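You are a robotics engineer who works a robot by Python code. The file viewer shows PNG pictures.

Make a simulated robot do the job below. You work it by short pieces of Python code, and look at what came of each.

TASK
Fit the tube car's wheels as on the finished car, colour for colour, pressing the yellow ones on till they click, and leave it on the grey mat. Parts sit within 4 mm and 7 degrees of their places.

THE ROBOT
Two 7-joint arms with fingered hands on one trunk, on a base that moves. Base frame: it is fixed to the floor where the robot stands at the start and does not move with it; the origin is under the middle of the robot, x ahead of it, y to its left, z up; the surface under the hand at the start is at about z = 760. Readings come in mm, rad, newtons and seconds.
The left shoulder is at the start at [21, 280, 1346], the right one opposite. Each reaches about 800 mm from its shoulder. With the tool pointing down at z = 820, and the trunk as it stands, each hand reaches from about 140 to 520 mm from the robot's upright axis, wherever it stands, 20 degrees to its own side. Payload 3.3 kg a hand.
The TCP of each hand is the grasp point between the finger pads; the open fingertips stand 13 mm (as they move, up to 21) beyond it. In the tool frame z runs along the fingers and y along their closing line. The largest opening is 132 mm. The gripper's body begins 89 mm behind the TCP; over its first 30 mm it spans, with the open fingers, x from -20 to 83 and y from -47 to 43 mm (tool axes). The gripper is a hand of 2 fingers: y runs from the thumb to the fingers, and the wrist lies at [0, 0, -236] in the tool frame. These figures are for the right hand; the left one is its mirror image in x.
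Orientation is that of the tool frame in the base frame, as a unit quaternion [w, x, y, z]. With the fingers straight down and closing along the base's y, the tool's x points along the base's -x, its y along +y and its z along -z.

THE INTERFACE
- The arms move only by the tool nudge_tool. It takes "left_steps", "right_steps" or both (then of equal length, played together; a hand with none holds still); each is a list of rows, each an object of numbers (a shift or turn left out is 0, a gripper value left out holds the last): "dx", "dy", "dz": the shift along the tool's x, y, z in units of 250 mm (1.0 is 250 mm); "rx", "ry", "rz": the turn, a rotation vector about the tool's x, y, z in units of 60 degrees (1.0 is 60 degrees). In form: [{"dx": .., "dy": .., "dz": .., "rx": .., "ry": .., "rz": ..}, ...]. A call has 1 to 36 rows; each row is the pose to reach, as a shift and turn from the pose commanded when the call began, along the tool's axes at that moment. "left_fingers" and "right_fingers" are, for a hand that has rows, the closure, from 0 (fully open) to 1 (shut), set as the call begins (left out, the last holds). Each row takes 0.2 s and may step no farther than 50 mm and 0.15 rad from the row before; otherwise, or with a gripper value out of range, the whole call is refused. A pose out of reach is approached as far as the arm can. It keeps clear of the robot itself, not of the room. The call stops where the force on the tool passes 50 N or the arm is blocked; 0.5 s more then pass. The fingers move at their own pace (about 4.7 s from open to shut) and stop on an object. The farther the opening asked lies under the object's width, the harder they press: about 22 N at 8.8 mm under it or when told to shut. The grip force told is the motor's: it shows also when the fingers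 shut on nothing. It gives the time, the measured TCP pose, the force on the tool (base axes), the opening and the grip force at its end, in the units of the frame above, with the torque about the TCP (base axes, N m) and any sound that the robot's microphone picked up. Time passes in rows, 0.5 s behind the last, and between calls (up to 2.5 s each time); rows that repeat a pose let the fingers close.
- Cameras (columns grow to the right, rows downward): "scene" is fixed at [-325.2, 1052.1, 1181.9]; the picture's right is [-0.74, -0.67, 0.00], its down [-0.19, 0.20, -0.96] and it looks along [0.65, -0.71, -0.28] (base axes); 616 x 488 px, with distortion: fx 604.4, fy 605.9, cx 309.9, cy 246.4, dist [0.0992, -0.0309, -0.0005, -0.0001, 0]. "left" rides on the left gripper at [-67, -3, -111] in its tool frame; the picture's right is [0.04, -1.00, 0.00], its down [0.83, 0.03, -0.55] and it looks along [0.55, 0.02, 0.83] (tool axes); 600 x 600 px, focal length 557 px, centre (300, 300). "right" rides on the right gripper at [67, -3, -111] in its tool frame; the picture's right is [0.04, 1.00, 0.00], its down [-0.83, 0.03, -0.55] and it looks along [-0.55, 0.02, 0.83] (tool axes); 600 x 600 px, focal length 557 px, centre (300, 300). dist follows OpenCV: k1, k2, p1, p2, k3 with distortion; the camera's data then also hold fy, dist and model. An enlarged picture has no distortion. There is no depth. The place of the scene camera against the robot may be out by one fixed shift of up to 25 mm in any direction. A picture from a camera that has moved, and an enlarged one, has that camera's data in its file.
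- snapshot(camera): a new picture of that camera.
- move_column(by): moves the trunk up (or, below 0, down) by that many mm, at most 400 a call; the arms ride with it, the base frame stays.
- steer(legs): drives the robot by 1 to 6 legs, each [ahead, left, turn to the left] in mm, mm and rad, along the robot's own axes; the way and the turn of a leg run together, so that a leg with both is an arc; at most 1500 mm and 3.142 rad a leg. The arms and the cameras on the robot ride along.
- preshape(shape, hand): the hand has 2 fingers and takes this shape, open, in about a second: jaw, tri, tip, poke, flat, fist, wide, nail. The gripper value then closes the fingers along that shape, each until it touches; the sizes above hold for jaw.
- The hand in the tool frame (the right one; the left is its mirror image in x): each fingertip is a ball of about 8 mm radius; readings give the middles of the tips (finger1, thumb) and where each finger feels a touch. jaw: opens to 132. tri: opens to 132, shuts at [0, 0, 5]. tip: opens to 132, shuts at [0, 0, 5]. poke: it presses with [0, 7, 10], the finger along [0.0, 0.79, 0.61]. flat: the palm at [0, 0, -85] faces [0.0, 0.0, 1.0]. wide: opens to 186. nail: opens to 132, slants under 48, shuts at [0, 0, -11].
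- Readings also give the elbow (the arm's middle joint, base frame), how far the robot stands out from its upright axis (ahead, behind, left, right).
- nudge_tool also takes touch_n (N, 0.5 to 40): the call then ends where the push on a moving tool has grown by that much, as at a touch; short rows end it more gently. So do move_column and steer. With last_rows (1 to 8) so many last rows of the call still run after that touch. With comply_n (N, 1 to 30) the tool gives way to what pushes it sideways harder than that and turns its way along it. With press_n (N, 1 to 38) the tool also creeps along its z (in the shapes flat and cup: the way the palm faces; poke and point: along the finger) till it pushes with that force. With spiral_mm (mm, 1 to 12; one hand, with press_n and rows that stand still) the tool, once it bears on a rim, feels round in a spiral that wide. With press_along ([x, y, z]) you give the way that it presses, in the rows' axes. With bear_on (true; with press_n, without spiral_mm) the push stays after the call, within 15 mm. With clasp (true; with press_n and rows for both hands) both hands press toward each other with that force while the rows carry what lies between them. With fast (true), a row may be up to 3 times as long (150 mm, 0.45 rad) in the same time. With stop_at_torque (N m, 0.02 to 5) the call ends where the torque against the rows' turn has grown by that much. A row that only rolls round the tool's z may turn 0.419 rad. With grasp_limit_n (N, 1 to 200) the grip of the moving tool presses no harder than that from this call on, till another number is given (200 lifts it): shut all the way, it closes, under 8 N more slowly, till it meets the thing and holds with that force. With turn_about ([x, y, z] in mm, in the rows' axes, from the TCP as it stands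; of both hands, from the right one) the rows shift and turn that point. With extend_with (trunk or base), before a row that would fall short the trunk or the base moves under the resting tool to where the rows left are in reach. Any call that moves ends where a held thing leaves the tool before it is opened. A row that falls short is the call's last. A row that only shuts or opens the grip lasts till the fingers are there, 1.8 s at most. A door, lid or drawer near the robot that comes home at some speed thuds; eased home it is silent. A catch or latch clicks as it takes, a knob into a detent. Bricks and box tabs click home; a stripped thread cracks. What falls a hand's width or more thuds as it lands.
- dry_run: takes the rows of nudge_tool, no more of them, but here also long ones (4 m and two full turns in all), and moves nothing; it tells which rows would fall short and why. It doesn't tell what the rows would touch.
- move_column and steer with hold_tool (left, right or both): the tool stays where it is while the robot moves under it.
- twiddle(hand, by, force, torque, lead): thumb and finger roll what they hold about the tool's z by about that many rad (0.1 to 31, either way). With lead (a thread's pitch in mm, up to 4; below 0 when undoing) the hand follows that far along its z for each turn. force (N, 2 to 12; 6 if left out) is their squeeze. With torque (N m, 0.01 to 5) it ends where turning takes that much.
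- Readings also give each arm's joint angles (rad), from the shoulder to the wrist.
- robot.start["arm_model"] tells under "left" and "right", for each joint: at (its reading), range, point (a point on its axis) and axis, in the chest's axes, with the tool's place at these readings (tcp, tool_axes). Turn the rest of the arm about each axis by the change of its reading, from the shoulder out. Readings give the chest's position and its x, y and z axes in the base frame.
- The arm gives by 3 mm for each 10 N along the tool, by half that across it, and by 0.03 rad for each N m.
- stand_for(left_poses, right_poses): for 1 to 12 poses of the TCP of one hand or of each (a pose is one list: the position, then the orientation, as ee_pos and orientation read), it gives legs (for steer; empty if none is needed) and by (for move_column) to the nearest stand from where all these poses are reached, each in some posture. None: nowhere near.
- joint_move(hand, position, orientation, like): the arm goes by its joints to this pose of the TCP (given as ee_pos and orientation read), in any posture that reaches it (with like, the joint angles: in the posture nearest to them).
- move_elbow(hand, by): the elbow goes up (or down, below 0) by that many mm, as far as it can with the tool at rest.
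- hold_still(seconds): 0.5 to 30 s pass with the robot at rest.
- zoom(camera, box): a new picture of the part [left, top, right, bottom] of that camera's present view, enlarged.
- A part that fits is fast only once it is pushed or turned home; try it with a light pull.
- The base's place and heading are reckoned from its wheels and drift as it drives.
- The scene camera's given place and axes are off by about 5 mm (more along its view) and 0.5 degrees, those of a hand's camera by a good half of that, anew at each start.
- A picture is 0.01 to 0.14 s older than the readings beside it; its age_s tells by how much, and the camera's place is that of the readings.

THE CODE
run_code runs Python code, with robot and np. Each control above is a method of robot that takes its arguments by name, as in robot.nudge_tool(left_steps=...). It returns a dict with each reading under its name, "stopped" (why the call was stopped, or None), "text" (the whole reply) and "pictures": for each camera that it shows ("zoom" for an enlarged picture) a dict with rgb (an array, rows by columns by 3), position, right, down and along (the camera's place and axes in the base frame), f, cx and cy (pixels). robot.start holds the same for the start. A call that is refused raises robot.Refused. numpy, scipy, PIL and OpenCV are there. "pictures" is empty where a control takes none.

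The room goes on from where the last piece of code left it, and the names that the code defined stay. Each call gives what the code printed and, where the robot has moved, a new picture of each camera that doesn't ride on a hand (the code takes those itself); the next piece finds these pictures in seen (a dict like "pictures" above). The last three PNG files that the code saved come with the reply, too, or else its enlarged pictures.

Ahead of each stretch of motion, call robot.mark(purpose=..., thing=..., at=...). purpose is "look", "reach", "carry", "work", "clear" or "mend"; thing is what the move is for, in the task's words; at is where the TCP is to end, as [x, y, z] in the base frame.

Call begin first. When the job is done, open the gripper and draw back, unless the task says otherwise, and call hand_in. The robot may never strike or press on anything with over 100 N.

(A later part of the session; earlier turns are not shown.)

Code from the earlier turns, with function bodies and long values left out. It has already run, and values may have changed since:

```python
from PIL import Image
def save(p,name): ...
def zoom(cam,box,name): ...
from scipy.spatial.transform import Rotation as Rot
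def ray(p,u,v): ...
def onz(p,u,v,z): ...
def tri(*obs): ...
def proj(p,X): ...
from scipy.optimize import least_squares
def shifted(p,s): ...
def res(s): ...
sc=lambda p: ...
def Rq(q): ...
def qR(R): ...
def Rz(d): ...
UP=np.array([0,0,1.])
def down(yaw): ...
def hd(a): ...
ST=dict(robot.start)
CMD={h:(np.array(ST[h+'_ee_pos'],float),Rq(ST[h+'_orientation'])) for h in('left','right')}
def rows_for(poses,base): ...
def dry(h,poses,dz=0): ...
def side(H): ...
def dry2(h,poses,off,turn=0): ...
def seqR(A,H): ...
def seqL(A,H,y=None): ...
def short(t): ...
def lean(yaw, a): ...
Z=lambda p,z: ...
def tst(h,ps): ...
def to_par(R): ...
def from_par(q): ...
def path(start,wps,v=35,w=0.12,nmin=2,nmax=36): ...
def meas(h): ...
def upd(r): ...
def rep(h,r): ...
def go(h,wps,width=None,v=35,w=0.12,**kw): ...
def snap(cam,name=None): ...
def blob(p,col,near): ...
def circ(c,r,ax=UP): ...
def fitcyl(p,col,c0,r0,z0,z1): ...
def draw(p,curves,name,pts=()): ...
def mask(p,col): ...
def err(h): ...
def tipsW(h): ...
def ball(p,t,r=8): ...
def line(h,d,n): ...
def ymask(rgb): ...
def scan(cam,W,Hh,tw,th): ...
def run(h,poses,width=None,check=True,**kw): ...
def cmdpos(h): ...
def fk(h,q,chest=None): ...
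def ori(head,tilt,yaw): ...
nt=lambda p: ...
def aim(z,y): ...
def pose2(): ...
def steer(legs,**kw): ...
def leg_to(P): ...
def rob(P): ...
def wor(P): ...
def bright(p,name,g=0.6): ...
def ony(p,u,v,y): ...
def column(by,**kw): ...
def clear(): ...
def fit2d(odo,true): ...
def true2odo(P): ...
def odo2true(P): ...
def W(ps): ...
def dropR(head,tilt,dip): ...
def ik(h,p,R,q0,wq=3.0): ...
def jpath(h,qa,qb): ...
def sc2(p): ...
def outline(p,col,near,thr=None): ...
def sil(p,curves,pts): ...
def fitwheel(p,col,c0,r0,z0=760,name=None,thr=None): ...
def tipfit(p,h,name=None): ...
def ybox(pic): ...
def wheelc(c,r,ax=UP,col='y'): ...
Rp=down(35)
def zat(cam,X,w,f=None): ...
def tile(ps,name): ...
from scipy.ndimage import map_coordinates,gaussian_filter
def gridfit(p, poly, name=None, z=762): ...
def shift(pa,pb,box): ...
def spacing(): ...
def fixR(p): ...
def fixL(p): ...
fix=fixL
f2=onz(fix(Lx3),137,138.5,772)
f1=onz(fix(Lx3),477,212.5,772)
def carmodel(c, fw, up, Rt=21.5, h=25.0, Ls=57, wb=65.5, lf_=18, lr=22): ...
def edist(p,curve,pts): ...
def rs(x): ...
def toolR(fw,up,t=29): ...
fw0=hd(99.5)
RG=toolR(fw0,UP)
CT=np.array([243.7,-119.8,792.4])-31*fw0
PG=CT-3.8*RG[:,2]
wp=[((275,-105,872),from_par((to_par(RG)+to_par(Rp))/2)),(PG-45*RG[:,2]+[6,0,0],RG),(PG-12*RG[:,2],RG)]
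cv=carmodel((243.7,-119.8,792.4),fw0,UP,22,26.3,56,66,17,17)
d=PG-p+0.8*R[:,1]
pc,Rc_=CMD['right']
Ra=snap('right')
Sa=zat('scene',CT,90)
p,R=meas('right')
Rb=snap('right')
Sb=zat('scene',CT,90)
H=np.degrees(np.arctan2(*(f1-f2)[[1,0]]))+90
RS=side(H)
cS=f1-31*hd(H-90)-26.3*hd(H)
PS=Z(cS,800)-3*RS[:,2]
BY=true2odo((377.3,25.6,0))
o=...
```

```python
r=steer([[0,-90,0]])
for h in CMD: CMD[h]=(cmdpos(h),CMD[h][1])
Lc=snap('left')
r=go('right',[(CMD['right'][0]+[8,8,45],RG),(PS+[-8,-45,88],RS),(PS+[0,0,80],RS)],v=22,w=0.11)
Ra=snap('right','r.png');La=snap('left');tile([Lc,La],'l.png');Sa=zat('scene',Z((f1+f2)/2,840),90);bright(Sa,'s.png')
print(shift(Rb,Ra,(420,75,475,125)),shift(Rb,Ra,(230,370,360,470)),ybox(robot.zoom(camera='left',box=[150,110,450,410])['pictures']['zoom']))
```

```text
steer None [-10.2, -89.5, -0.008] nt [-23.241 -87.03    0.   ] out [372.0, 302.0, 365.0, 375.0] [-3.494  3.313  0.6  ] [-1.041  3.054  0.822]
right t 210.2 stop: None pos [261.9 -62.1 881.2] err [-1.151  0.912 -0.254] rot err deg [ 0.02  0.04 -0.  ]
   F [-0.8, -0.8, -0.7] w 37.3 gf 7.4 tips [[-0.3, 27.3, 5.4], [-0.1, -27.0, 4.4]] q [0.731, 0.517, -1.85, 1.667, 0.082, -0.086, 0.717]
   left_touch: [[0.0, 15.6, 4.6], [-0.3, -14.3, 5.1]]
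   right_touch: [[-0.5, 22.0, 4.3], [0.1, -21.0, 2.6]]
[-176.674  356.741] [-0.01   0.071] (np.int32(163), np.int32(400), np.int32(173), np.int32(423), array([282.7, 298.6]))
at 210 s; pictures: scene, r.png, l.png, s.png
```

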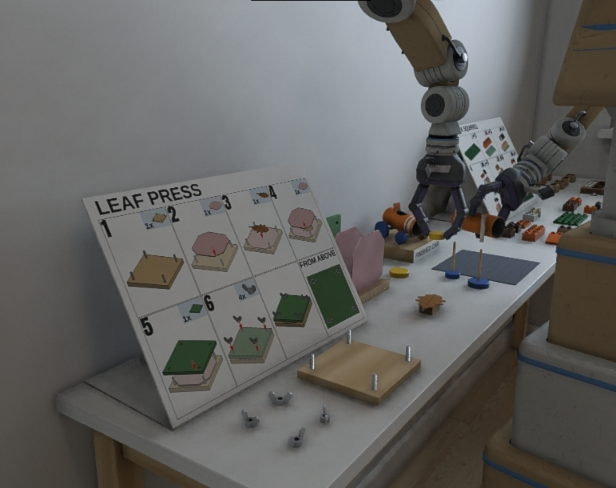

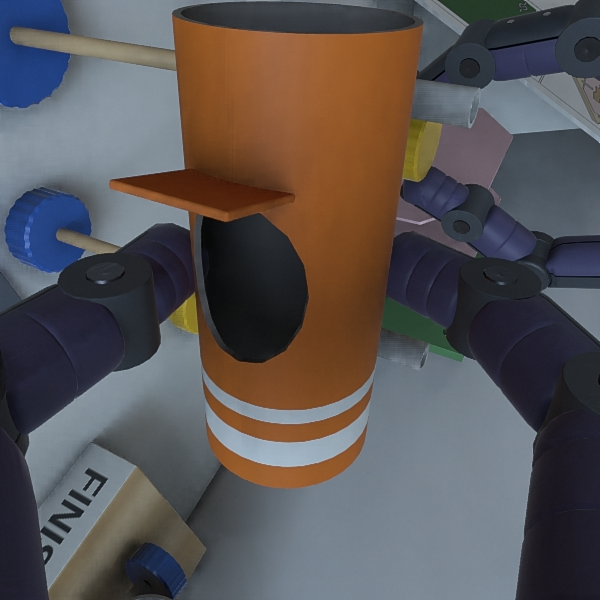

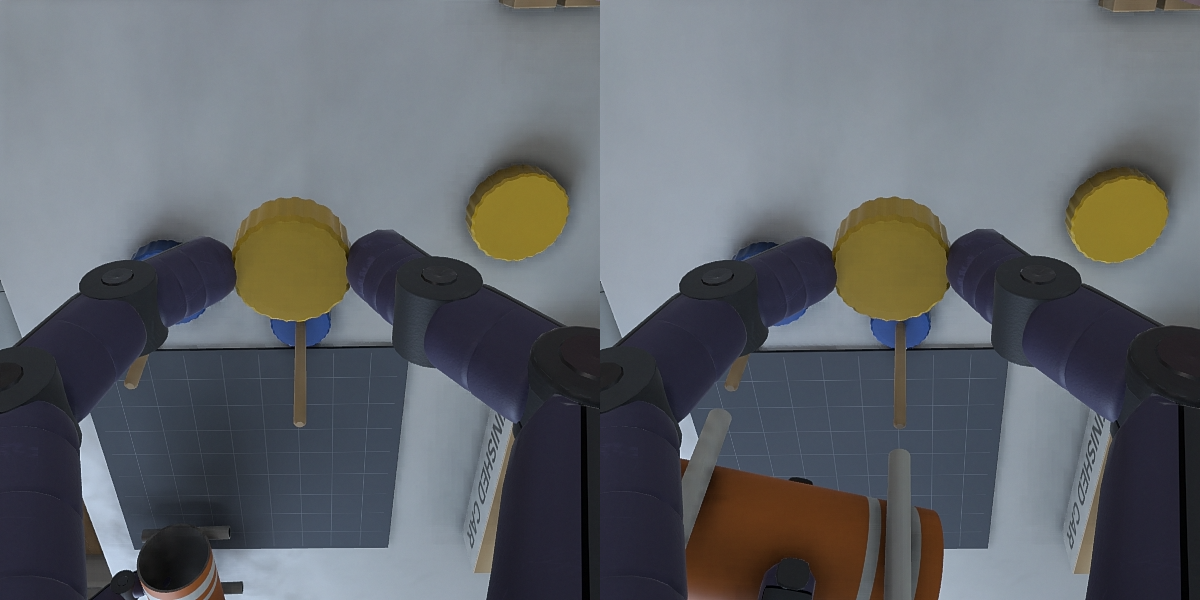

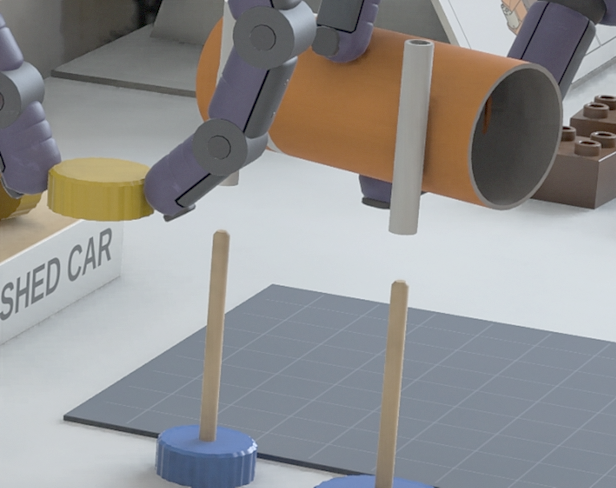

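```python
def sample(p,uv):
    return np.stack([map_coordinates(p['rgb'][...,k].astype(float),[uv[...,1]-0.5,uv[...,0]-0.5],order=1,mode='nearest') for k in range(3)],-1)
def cyl_edges(p,a,b,r,search=3.0,nb=4):
    a=np.array(a,float);b=np.array(b,float);ax=(b-a)/np.linalg.norm(b-a);lat=np.cross(ax,a-p['position']);lat/=np.linalg.norm(lat)
    st=0.04;u=np.arange(-r-search,r+search,st);out=[];ppm=p['f']/np.linalg.norm(a-p['position'])
    for k in range(nb):
        s=np.linspace(k/nb,(k+1)/nb,16);X=a+s[:,None,None]*(b-a)+u[None,:,None]*lat
        I=sample(p,proj(p,X)).mean(0);G=np.linalg.norm(gaussian_filter(I,(max(0.08,0.9/ppm)/st,0),order=(1,0)),axis=1)
        best=None
        for rr in (r-0.12,r-0.06,r,r+0.06,r+0.12):
            n=int(round(2*rr/st));S=np.sqrt(G[:-n]*G[n:]);i=S.argmax()
            if best is None or S[i]>best[0]: best=(S[i],u[i]+n*st/2)
        out.append(proj(p,a+s.mean()*(b-a)+best[1]*lat))
    return np.array(out)
LF=zat('left',Z(f1,846),110);LR=zat('left',Z(f2,846),110);SS=zat('scene',Z((f1+f2)/2,850),56)
SSb=np.clip((SS['rgb']/255.)**0.7*270,0,255).astype(np.uint8)
tile([LR,LF],'l.png');Image.fromarray(SSb).resize((1232,976),Image.BICUBIC).save('s.png')
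RR1=zoom('right',[400,50,510,160],'r1.png');RR2=zoom('right',[350,295,460,405],'r1.png');tile([RR1,RR2],'r1.png')
for p in (LR,LF): print(p['cx'],p['cy'],p['f'])
```

```text
1245.8 -265.6 3038.3
291.8 -475.1 3038.3
at 210 s; pictures: l.png, s.png, r1.png
```

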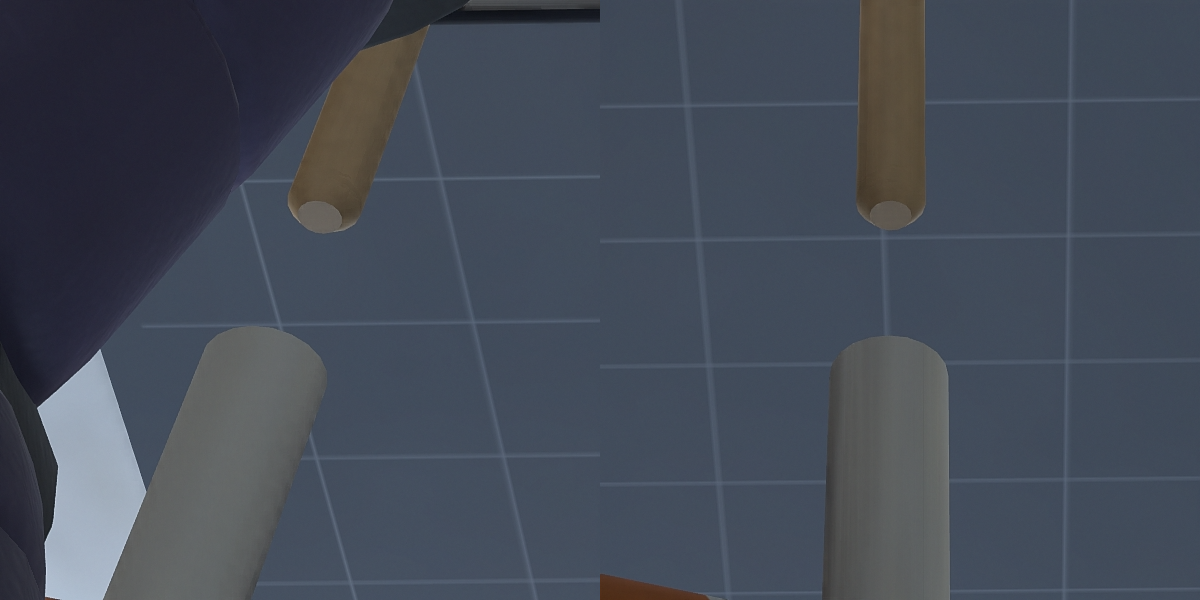

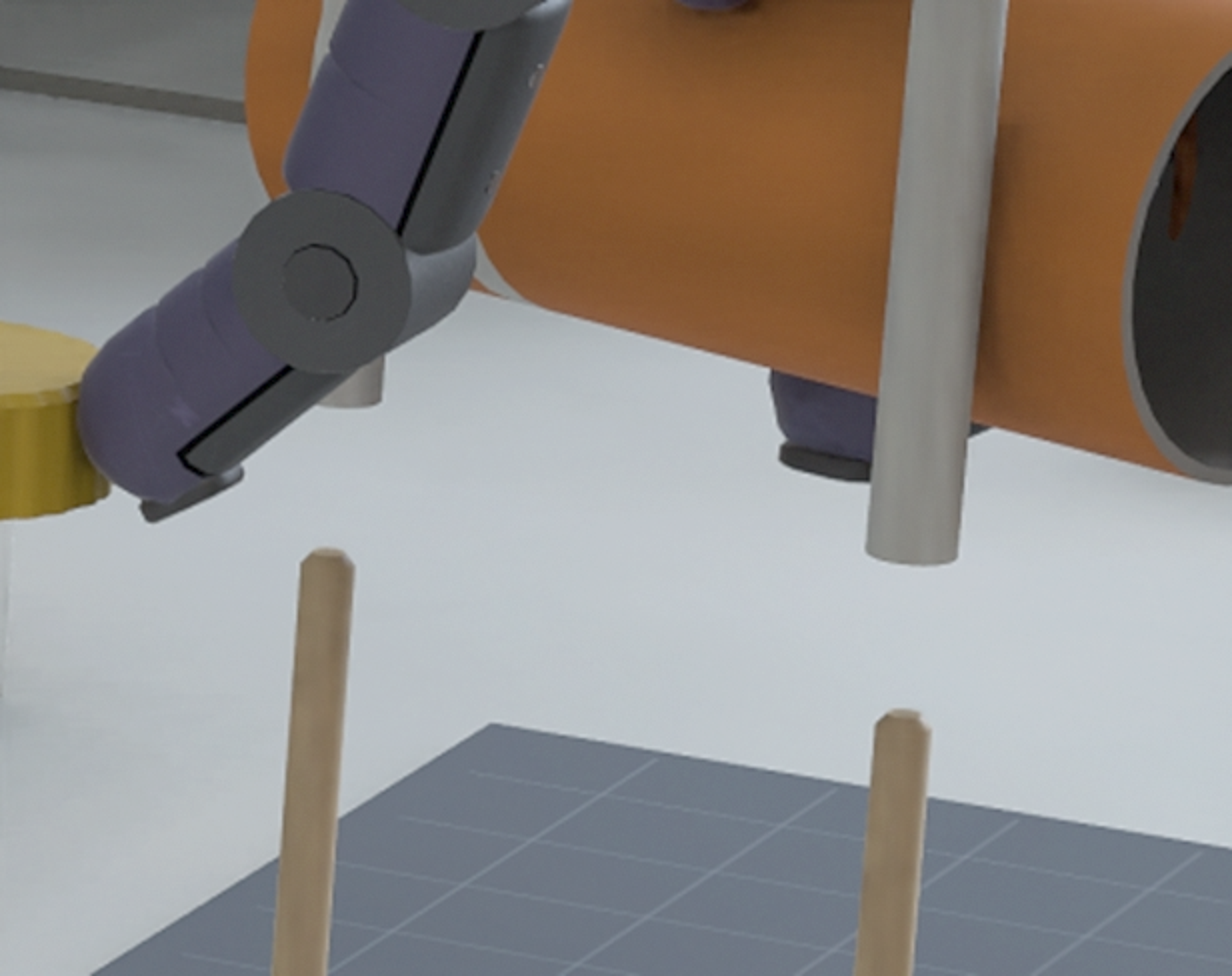

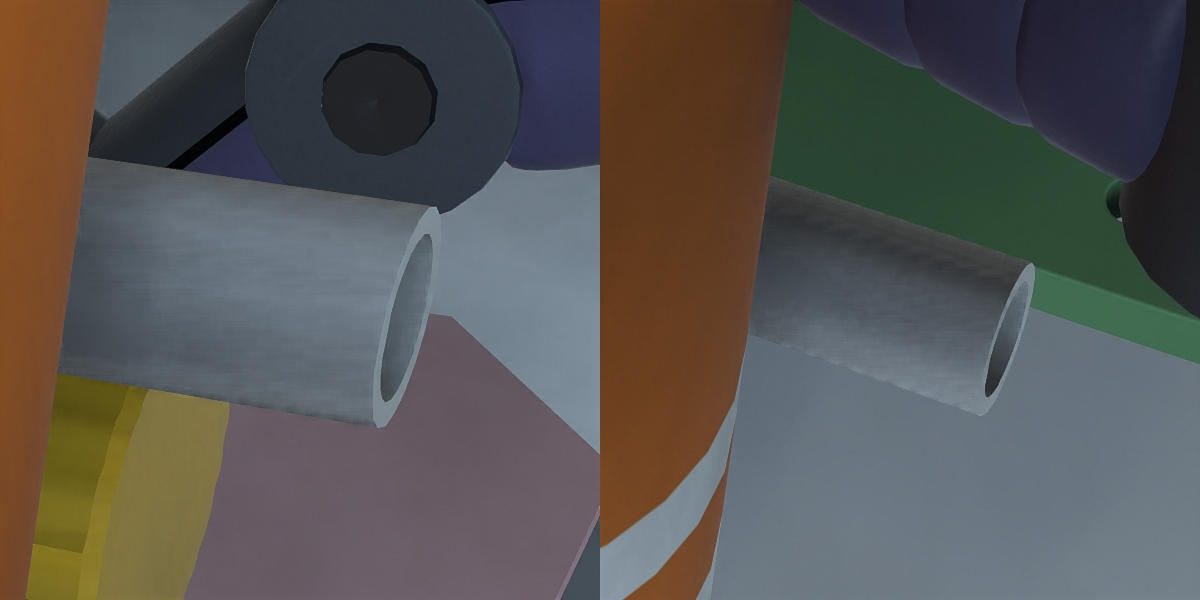

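```python
def tweak(p,s,w):
    q=shifted(p,np.array(s));Rw=Rot.from_rotvec(np.radians(w)).as_matrix()
    for k in ('right','down','along'): q[k]=Rw@np.array(p[k])
    return q
def straws(c):  # c: front straw foot (3), heading, tilt about x, tilt about y (deg)
    Rw=Rot.from_rotvec(np.radians([c[4],c[5],0])).as_matrix();fw=Rw@hd(c[3]);ax=Rw@UP;b1=np.array(c[:3]);return b1,b1-WB*fw,ax,fw
def lined(p,a,ax,uv):
    q=proj(p,np.array([a,a+ax*30]));d=(q[1]-q[0])/np.linalg.norm(q[1]-q[0]);uv=np.array(uv,float).reshape(-1,2)-q[0];return uv[:,0]*d[1]-uv[:,1]*d[0]
WB=66.0
RA1=robot.zoom(camera='right',box=[0,0,180,180])['pictures']['zoom'];RA2=robot.zoom(camera='right',box=[0,160,140,300])['pictures']['zoom']
LA=robot.zoom(camera='left',box=[160,320,440,600])['pictures']['zoom'];LB=robot.zoom(camera='left',box=[20,360,200,540])['pictures']['zoom']
g1=onz(fix(LF),289.5,215,838.3);g2=onz(fix(LR),320.5,216.5,838.3);print(g1,g2,np.linalg.norm(g1-g2))
eRA1=cyl_edges(fixR(RA1),Z(g2,778),Z(g2,826),2.5,5);eRA2=cyl_edges(fixR(RA2),Z(g1,777),Z(g1,796),2.5,5,2)
eLA=cyl_edges(fix(LA),Z(g1,785),Z(g1,832),2.5);eLS=cyl_edges(fix(LA),Z(g1,858),Z(g1,892),4.1);eLB=cyl_edges(fix(LB),Z(g2,858),Z(g2,872),4.1,nb=2)
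def rs(x):
    a1=np.r_[x[0:2],x[4]];a2=np.r_[x[2:4],x[4]];b1,b2,ax,fw=straws(x[5:11]);b2=b1-x[24]*fw
    Lc=lambda p:tweak(fix(p),[0,0,0],[x[11],x[12],0]);Sc=lambda p:tweak(sc2(p),x[13:16],np.array(Sa['along'])*x[16]);Rc=lambda p:tweak(fixR(p),x[17:20],x[20:23])
    o=[proj(Lc(LF),a1)-[289.5,215],proj(Lc(LR),a2)-[320.5,216.5],(proj(Lc(LF),b1)-[289.3,377.5])/1.5,(proj(Lc(LR),b2)-[264.5,371.5])/1.5,
       lined(Lc(LF),b1,ax,(286.5,600)),lined(Lc(LR),b2,ax,(171,600)),lined(Lc(LA),a1,UP,eLA)*2,lined(Lc(LA),b1,ax,eLS)*2,lined(Lc(LB),b2,ax,eLB)*2,
       (proj(Sc(SS),a1)-[163.5,276])*1.5,(proj(Sc(SS),a2)-[452,356.5])*1.5,(proj(Sc(SS),b2)-[456,277])*1.5,proj(Sc(SS),b1)-[169,198.5],lined(Sc(SS),b2,ax,(479.7,0))*1.5,lined(Sc(SS),a1,UP,(150.5,488))*1.5,lined(Sc(SS),a2,UP,(442.2,488))*1.5,
       proj(Sc(Sa),b2+56*ax)-[419,42],proj(Sc(Sa),Z(a1,772))-[207.5,439],
       (proj(Rc(RR1),b2+56*ax)-[406,317])/3,(proj(Rc(RR2),b1+56*ax)-[407,339])/3,lined(Rc(RA1),Z(a2,780),UP,eRA1),lined(Rc(RA2),Z(a1,780),UP,eRA2),
       x[11:13]/0.3,x[13:16]/8,[x[16]/0.5],x[17:20]/2.5,x[20:23]/0.4,[(x[4]-838.3)/0.7,x[23],(x[24]-65.8)/0.3]]
    return np.concatenate([np.ravel(v) for v in o])
x0=np.r_[g1[:2],g2[:2],838.3,Z(g1,852),H-90,0,0,np.zeros(13),66]
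f=least_squares(rs,x0,loss='soft_l1');x=f.x;sd=np.sqrt(np.diag(np.linalg.inv(f.jac.T@f.jac)))
print(x.round(2));print(f.fun.round(1))
WB=x[24];a1=np.r_[x[0:2],x[4]];a2=np.r_[x[2:4],x[4]];b1,b2,ax,fw=straws(x[5:11]);print('front off',b1-a1,'rear off',b2-a2,'axis',ax,'tilt sd',sd[9:11]);FIT=x
```

```text
[298.513 -40.85  838.3  ] [233.79  -27.183 838.3  ] 66.15003584843136
[298.23 -41.37 233.23 -27.8  838.06 298.22 -40.93 853.29 -11.73  -0.23
  -0.3   -0.05   0.14  -0.42  -1.35   1.23  -0.02  -1.34   2.91  -1.72
   0.31   0.16   0.2   -0.    66.06]
[ 0.8  0.2 -0.3  0.   0.1 -0.1  0.4 -0.2  0.3 -5.2  0.5  0.1 -0.   0.1
  0.4 -0.6 -0.1  0.3 -0.   1.2  1.4  1.   0.4 -0.3  0.5 -0.4 -0.3 -0.
 -0.2 -0.8 -0.9  0.   0.1  0.2  0.3 -0.  -0.2  0.   0.1 -0.3  0.2 -0.
  0.3 -0.2  0.1 -0.2  0.5 -0.1 -0.2  0.2 -0.  -0.5  1.2 -0.7  0.8  0.4
  0.5 -0.3 -0.   0.9]
front off [-0.007  0.439 15.23 ] rear off [ 0.314  0.304 14.838] axis [-0.005  0.004  1.   ] tilt sd [0.346 0.124]
at 210 s; pictures: 596_zoom.png, 597_zoom.png, 598_zoom.png
```

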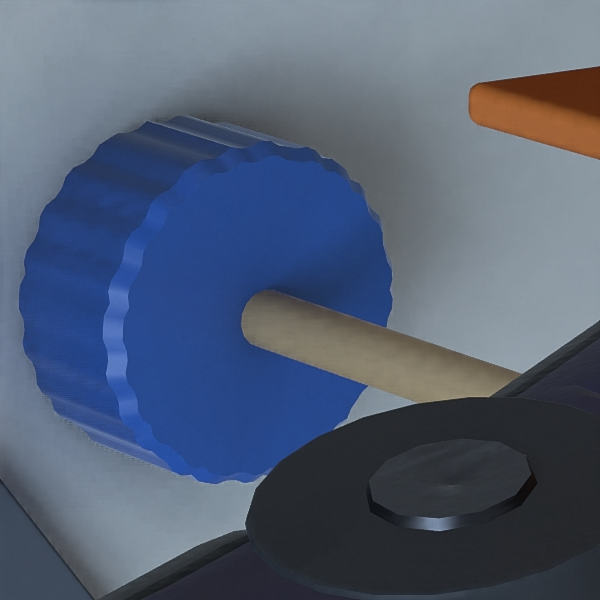

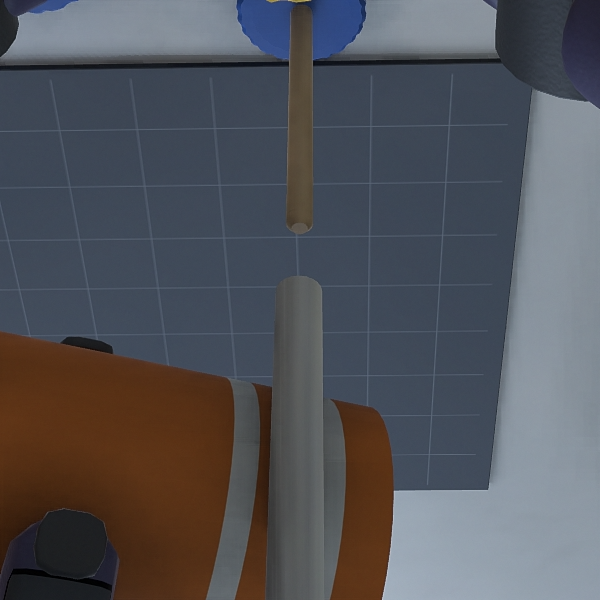

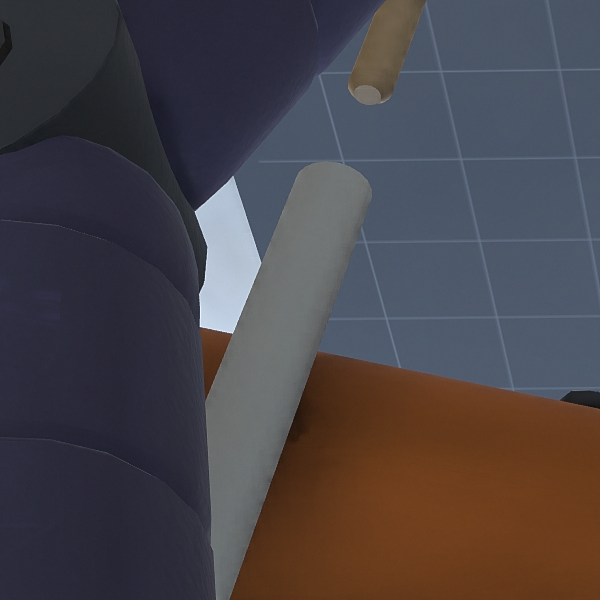

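```python
robot.mark(purpose='work',thing='tube car body onto the blue axles',at=[262,-62,802])
r=run('right',line('right',(-0.15,-0.37,-12.5),4))
def rezoom(cam,p):  # same box as an earlier hand-camera zoom
    k=p['f']/557.;x0=300-p['cx']/k;y0=300-p['cy']/k;return robot.zoom(camera=cam,box=[x0,y0,x0+600/k,y0+600/k])['pictures']['zoom']
LF2=rezoom('left',LF);LR2=rezoom('left',LR);SS2=zat('scene',Z((f1+f2)/2,850),56)
tile([LR2,LF2],'l.png');Image.fromarray(np.clip((SS2['rgb']/255.)**0.7*270,0,255).astype(np.uint8)).resize((1232,976),Image.BICUBIC).save('s.png')
```

```text
right t 211.5 stop: None pos [262.6 -63.2 869.8] err [-0.301  0.182  0.846] rot err deg [0.03 0.08 0.15]
   F [0.0, -0.4, 0.2] w 37.3 gf 7.1 tips [[-0.3, 27.3, 5.4], [-0.1, -27.0, 4.4]] q [0.71, 0.499, -1.85, 1.613, 0.093, -0.051, 0.707]
   left_touch: [[-0.9, 16.1, 4.6], [-0.1, -13.1, 5.1]]
   right_touch: [[-0.4, 21.9, 4.3], [0.1, -20.8, 2.6]]
at 211 s; pictures: scene, l.png, s.png
```

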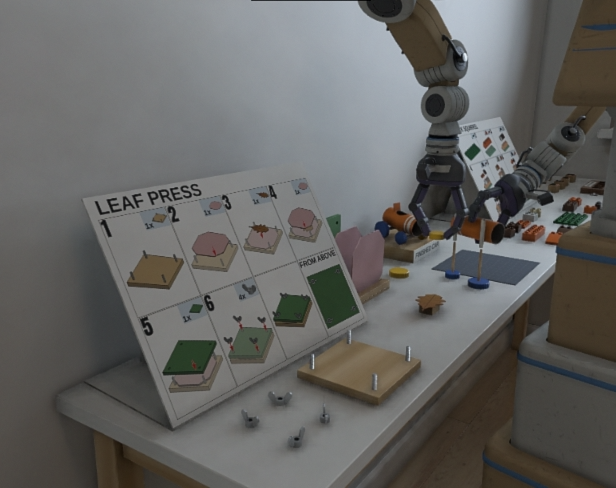

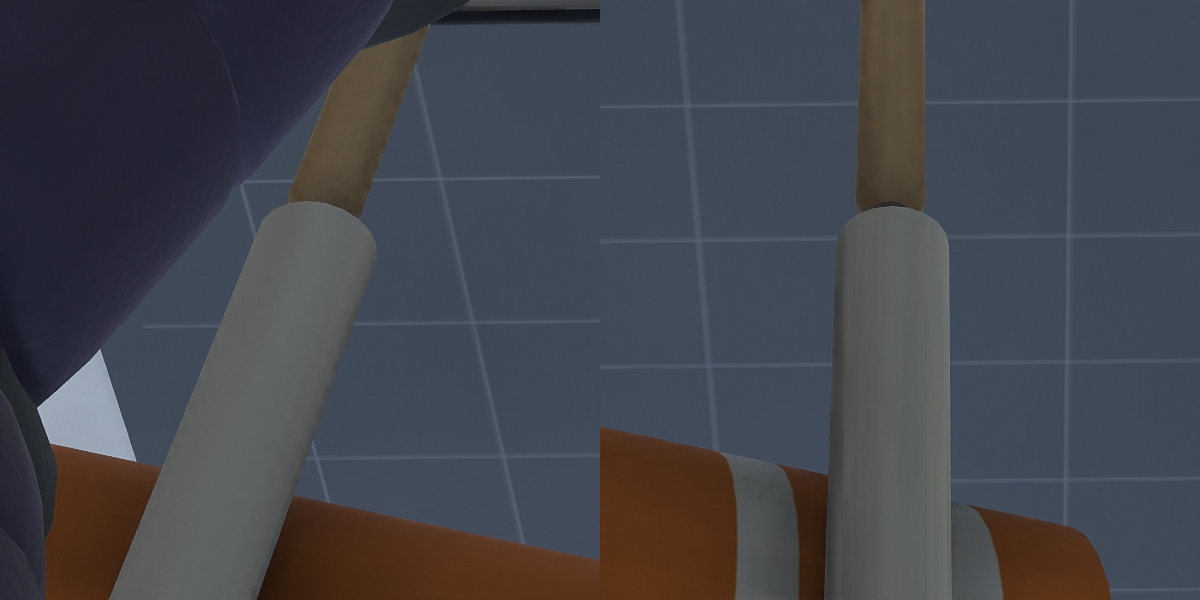

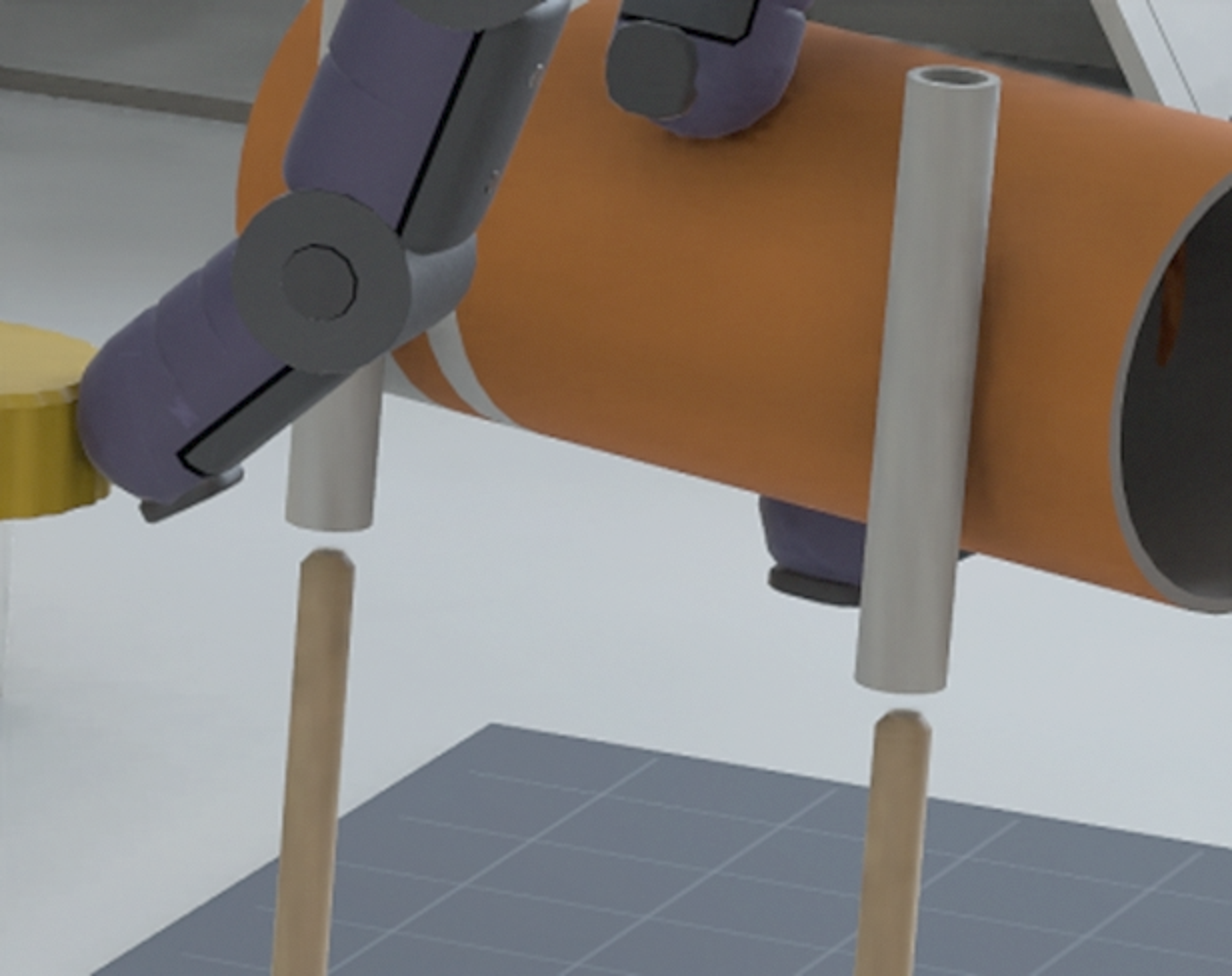

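```python
p,R=CMD['right']
r=run('right',[(p+[-0.3,0,-d],R) for d in (1.5,3,4.5,6.5,9,13,18)],touch_n=2)
Ra=snap('right');s=shift(Rb,Ra,(230,370,360,470));print('car in hand',s)
Sa=zat('scene',Z((f1+f2)/2,820),90)
if not r['stopped'] and np.abs(s).max()<1.5:
    p,R=CMD['right'];r=run('right',[(p+[0,0,-d],R) for d in (5,12,20,28,36,42,46,48)],touch_n=2)
Ra=snap('right','r.png');print('car in hand',shift(Rb,Ra,(230,370,360,470)));Sb=zat('scene',Z((f1+f2)/2,805),70);tile([Sa,Sb],'s.png');La=snap('left','l.png')
```

```text
right t 213.2 stop: None pos [261.8 -64.  849.6] err [-0.801 -0.618 -1.354] rot err deg [0.14 0.17 0.22]
   F [0.1, 0.0, 0.1] w 37.3 gf 7.0 tips [[-0.3, 27.3, 5.4], [-0.1, -27.0, 4.4]] q [0.674, 0.469, -1.85, 1.524, 0.11, 0.002, 0.689]
   left_touch: [[-0.7, 15.5, 4.7], [0.7, -14.4, 5.3]]
   right_touch: [[-0.5, 21.6, 4.3], [-0.1, -21.1, 3.1]]
car in hand [0.032 0.113]
right t 215.6 stop: None pos [261.6 -63.5 802.4] err [-1.001 -0.118 -0.554] rot err deg [0.03 0.08 0.15]
   F [0.3, -0.1, 0.0] w 37.3 gf 7.0 tips [[-0.3, 27.3, 5.4], [-0.1, -27.0, 4.4]] q [0.588, 0.368, -1.84, 1.257, 0.141, 0.155, 0.665]
   left_touch: [[0.1, 15.3, 5.0], [0.4, -14.1, 4.6]]
   right_touch: [[-0.3, 22.4, 3.7], [0.7, -20.6, 3.1]]
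car in hand [0.039 0.074]
at 216 s; pictures: scene, r.png, s.png, l.png
```

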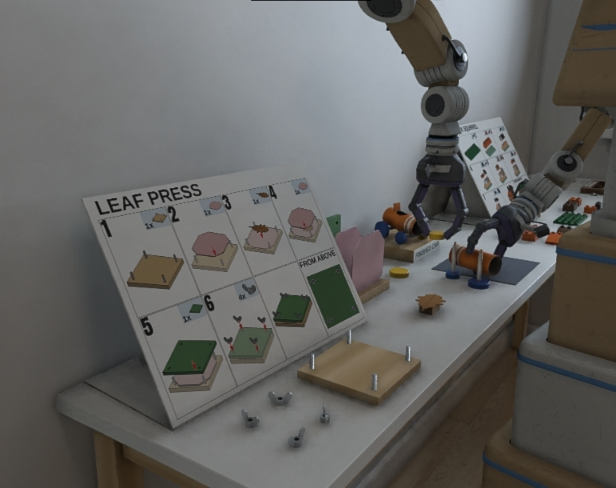

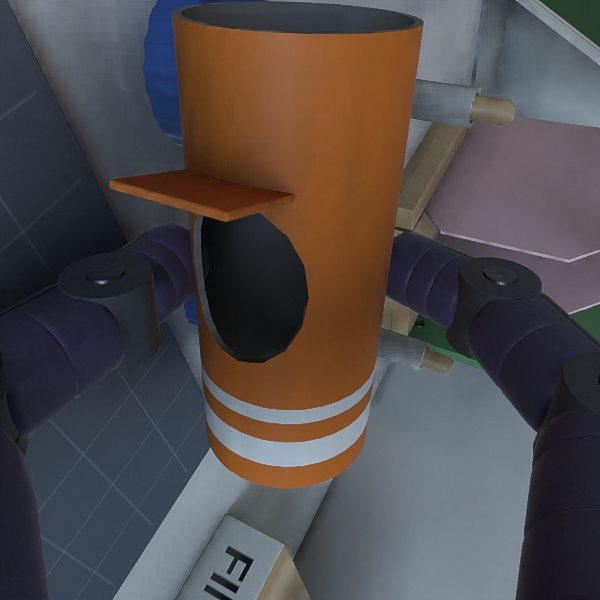

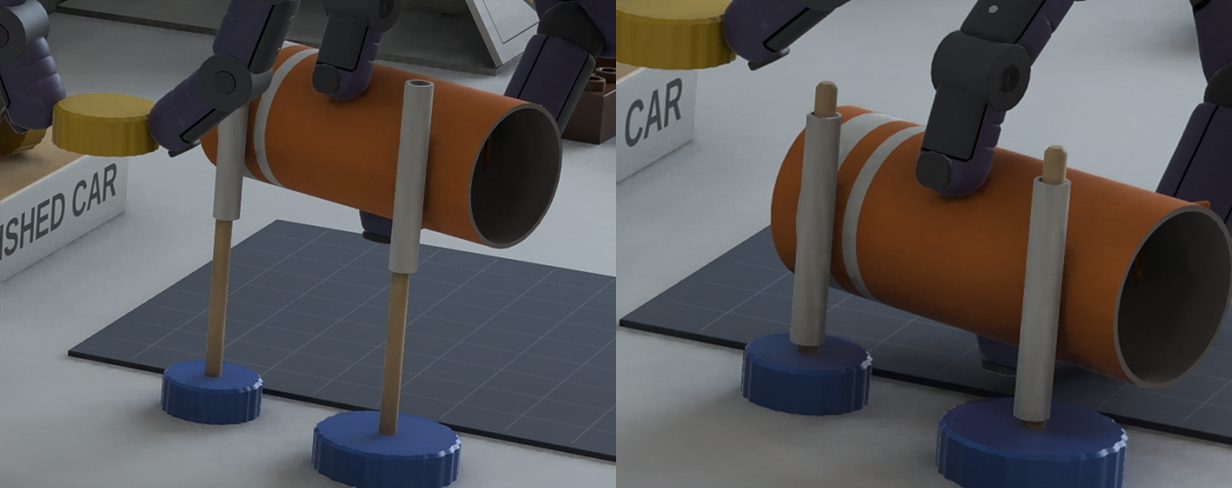

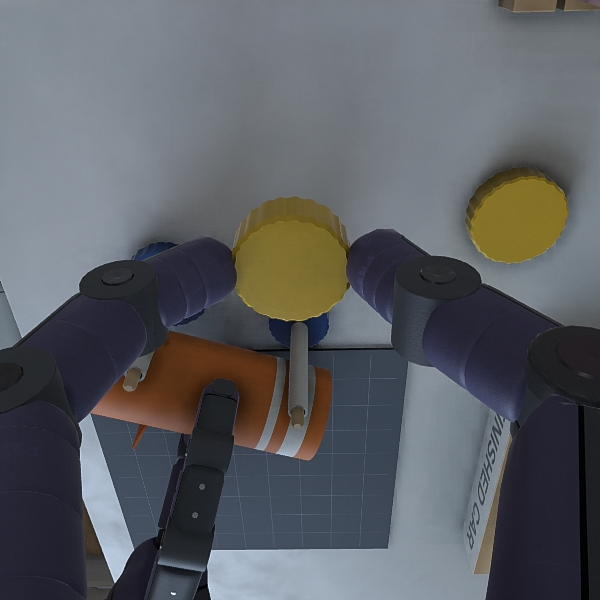

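```python
r=run('right',line('right',(0.3,0.2,-1.7),2))
robot.mark(purpose='carry',thing='small yellow wheel',at=[298,-42,857])
Y1=down(H+90+12);e=err('left');tip1=np.array([297.7,-41.5,838.1])
r=go('left',[(np.array((299,-5,878))-e,down(H+90)),(Z(tip1,868)-e,Y1),(Z(tip1,858)-e,Y1)],v=12,w=0.11)
La=zoom('left',[150,110,450,410],'l.png');print(ybox(La));Sa=zat('scene',tip1+[-15,0,-8],56);bright(Sa,'s.png',0.7);Ra=zoom('right',[360,270,580,490],'r.png')
```

```text
right t 216.3 stop: None pos [260.3 -64.1 800.8] err [-2.601 -0.918 -0.454] rot err deg [0.02 0.02 0.25]
   F [0.1, 0.4, 0.4] w 37.3 gf 6.4 tips [[-0.3, 27.3, 5.4], [-0.1, -27.0, 4.4]] q [0.586, 0.363, -1.838, 1.248, 0.141, 0.161, 0.665]
   left_touch: [[-0.4, 16.8, 5.1], [-0.1, -13.7, 4.6]]
   right_touch: [[-0.5, 22.2, 3.9], [-0.5, -20.7, 2.9]]
left t 220.3 stop: None pos [298.4 -41.5 858.6] err [1.075 0.421 0.35 ] rot err deg [-0.34  0.11  0.17]
   F [0.2, -0.6, 0.5] w 25.3 gf 4.9 tips [[0.7, 20.6, 5.2], [0.6, -21.2, 4.3]] q [1.267, -0.072, -1.95, 1.382, -1.162, -0.237, 1.477]
   left_touch: [[-0.3, 15.9, 5.1], [0.2, -14.0, 5.2]]
   right_touch: [[-0.2, 22.5, 3.5], [-0.5, -20.3, 2.2]]
(np.int32(0), np.int32(400), np.int32(173), np.int32(422), array([257.9, 291.3]))
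at 220 s; pictures: scene, l.png, s.png, r.png
```

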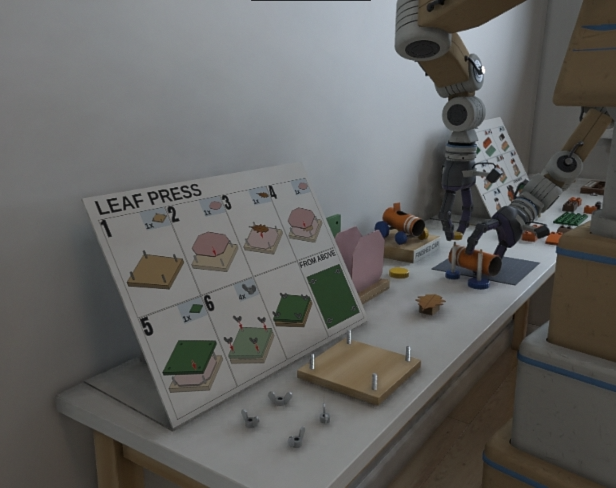

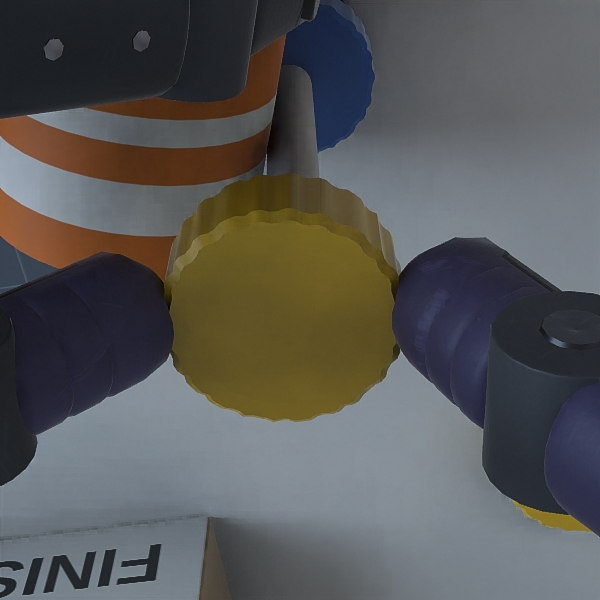

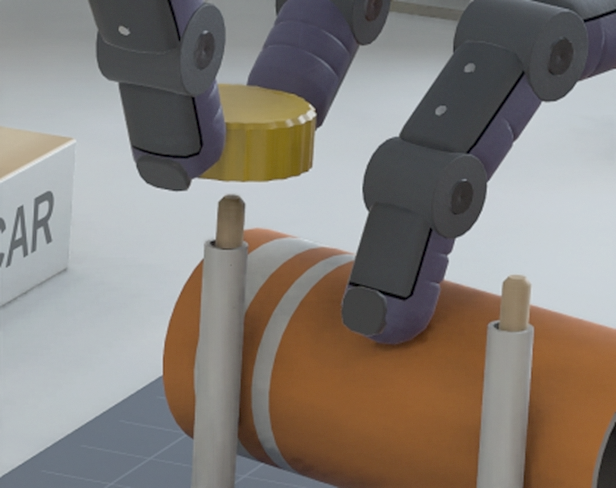

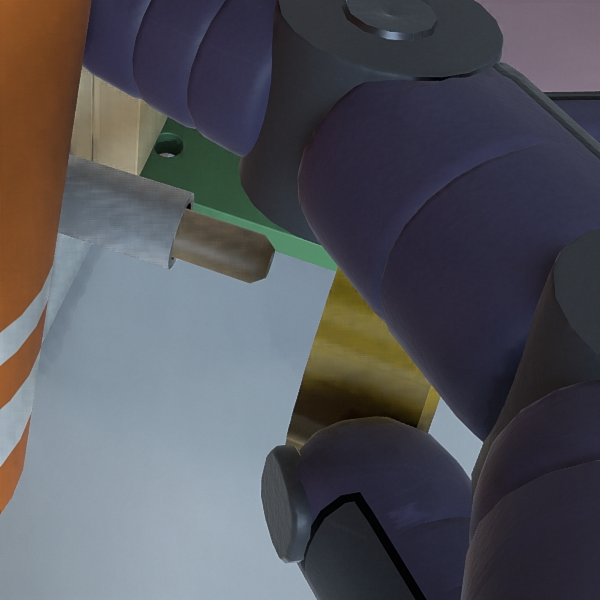

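```python
p,R=meas('left');zb=844.5
pts=np.array([(283,173.5),(225,186),(185,217),(168,262),(345,190),(385,225),(398,270),(175,360),(215,404),(285,422),(350,406),(392,365)],float)
f=least_squares(lambda x:sil(fix(La),wheelc((x[0],x[1],zb),x[2]),pts),[298,-41,15]);cw=f.x;print(cw,f.fun.round(1),R.T@(Z(cw,zb)-p))
es=cyl_edges(fix(La),Z(tip1,785),Z(tip1,812),4.1,2.0,2);print(es)
def miss(p,uv,X):  # horizontal miss of a pixel's ray from the upright through X
    o,d=ray(p,*uv);n=np.cross(UP,d);n/=np.linalg.norm(n);return n,(o-X)@n
for uv in list(es)+[(293.5,170)]: print(miss(fix(La),uv,Z(cw,zb)))
pb=np.array([(342,3),(366,35),(374,72),(368,108),(348,138),(322,151)],float)
f=least_squares(lambda x:sil(fix(La),wheelc((x[0],x[1],760),cw[2]),pb),[298,-41]);print('blue',f.x-cw[:2],f.fun.round(1))
n1,m1=miss(sc2(Sa),(314.5,137),tip1);n2,m2=miss(sc2(Sa),(230.7,222),tip1);print(n1,m1+15.05-m2)
draw(fix(La),wheelc(Z(cw,zb),cw[2])+[circ(Z(cw,z),4.1) for z in (772.5,790,810)]+wheelc(Z(cw,760),cw[2]),'l.png')
```

```text
[298.871 -42.505  14.822] [-1.3  0.   2.4  1.1 -1.3  1.1 -0.7 -3.1  0.1  0.1  1.   0.5] [ 0.494  0.923 14.105]
[[290.013 123.585]
 [293.305 154.403]]
(array([ 0.069,  0.998, -0.   ]), np.float64(0.21782059568197773))
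(array([ 0.059,  0.998, -0.   ]), np.float64(0.891449933857711))
(array([ 0.058,  0.998, -0.   ]), np.float64(0.9723022467649559))
blue [-1.354  0.622] [-1.4  0.   0.9  0.1  0.8 -1.8]
[ 0.889  0.457 -0.   ] 0.9134369938416882
at 220 s; pictures: l.png
```

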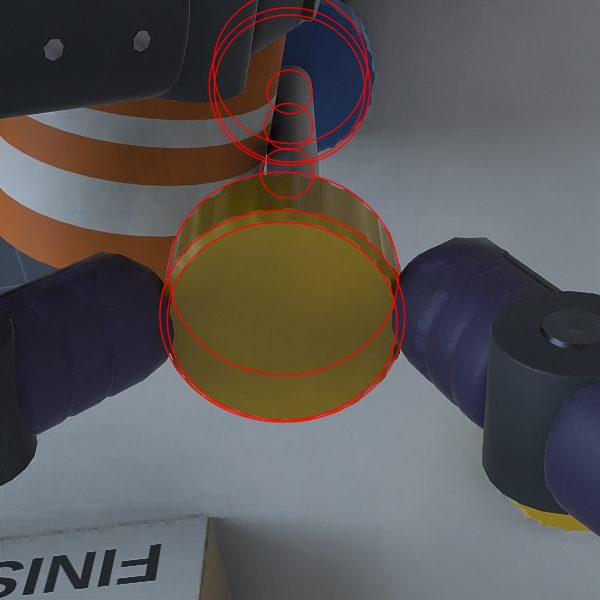

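```python
robot.mark(purpose='work',thing='press small yellow wheel onto the front axle',at=[297,-41,844])
p,R=CMD['left'];d=np.array([-1.25,0.55,0])
r=run('left',[(p+d+[0,0,-z],R) for z in (1.5,3.5,5,6,7,8,9,10,11,12,13)],touch_n=3)
def views(tip,rbox):
    La=zoom('left',[150,110,450,410],'l.png');Sa=zat('scene',tip1+[-28,0,-8],56);Ra=zoom('right',rbox,'r.png')
    tile([La,np.clip((Sa['rgb']/255.)**0.7*280,0,255).astype(np.uint8),Ra],'v.png');import os;os.remove('l.png');os.remove('r.png');return La,Sa,Ra
La,Sa,Ra=views(tip1,[360,270,580,490])
```

```text
left t 222.7 stop: None pos [296.9 -42.3 844.5] err [ 0.825 -0.929 -0.75 ] rot err deg [-0.11  0.23 -0.06]
   F [0.9, 0.0, 0.1] w 25.3 gf 4.9 tips [[0.7, 20.6, 5.2], [0.6, -21.2, 4.3]] q [1.237, -0.079, -1.969, 1.346, -1.133, -0.248, 1.447]
   left_touch: [[0.6, 16.2, 4.4], [-0.4, -14.0, 5.0]]
   right_touch: [[0.3, 23.1, 4.1], [0.7, -20.2, 2.9]]
at 223 s; pictures: scene, v.png
```

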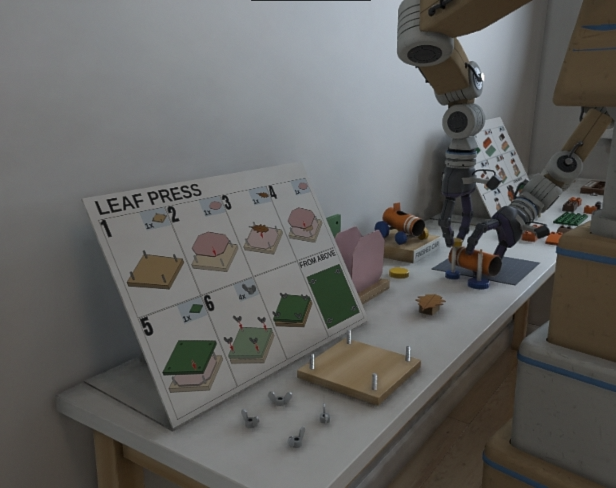

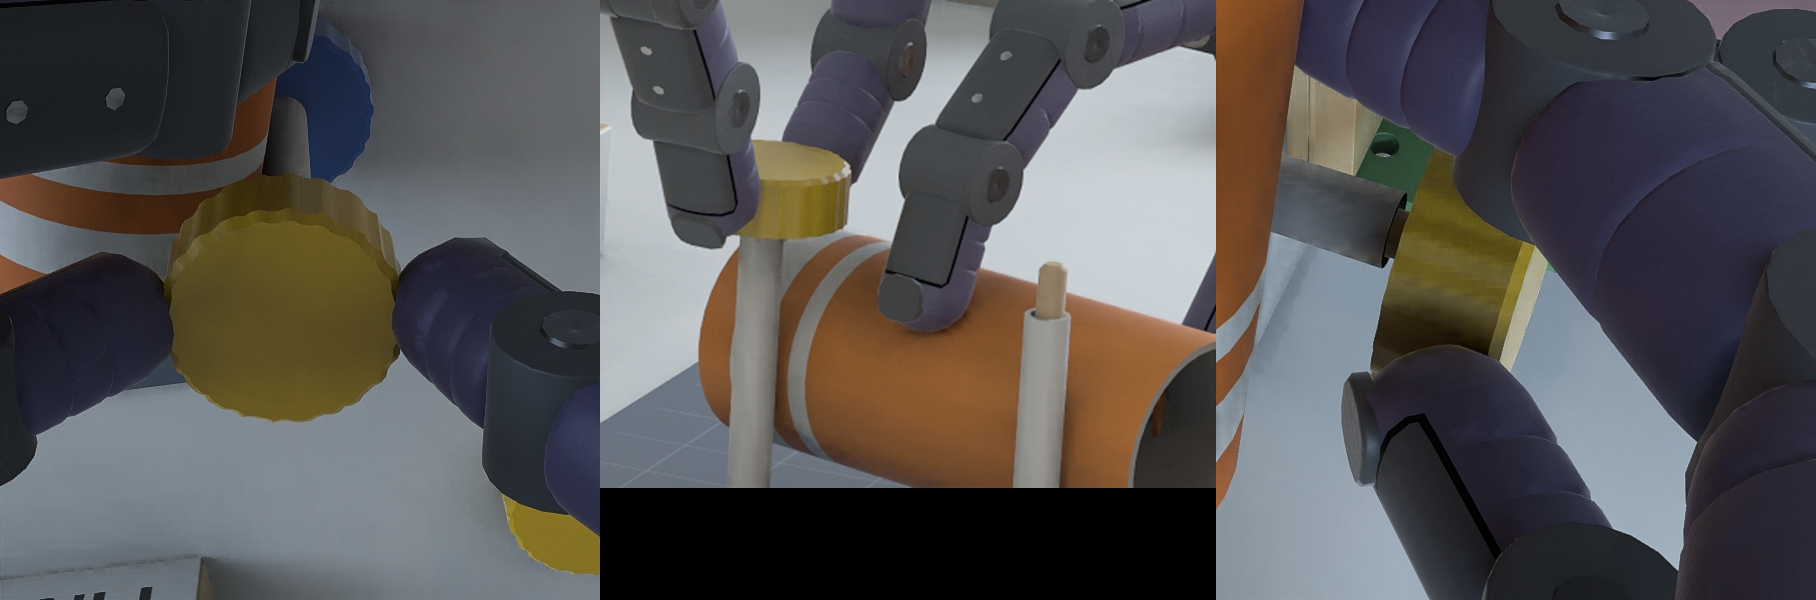

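```python
r=run('left',[CMD['left']]*6,width=0,grasp_limit_n=12,press_n=12,check=False)
print([k for k in r if 'sound' in k or 'heard' in k],ST['right_contact_force'])
La,Sa,Ra=views(tip1,[360,270,580,490])
```

```text
left t 224.1 stop: None pos [298.2 -42.3 840.5] err [0. 0. 0.] rot err deg [-0.23 -0.11  0.06]
   F [-0.1, 1.5, 10.3] w 27.1 gf 11.6 tips [[0.5, 21.9, 4.6], [0.1, -19.0, 4.3]] q [1.227, -0.079, -1.974, 1.33, -1.121, -0.251, 1.433]
   left_touch: [[0.1, 15.8, 5.0], [0.9, -12.9, 3.1]]
   right_touch: [[0.3, 21.8, 3.6], [0.2, -19.6, 3.1]]
   heard: snap
['heard'] [-0.2, -0.5, 0.2]
at 224 s; pictures: scene, v.png
```

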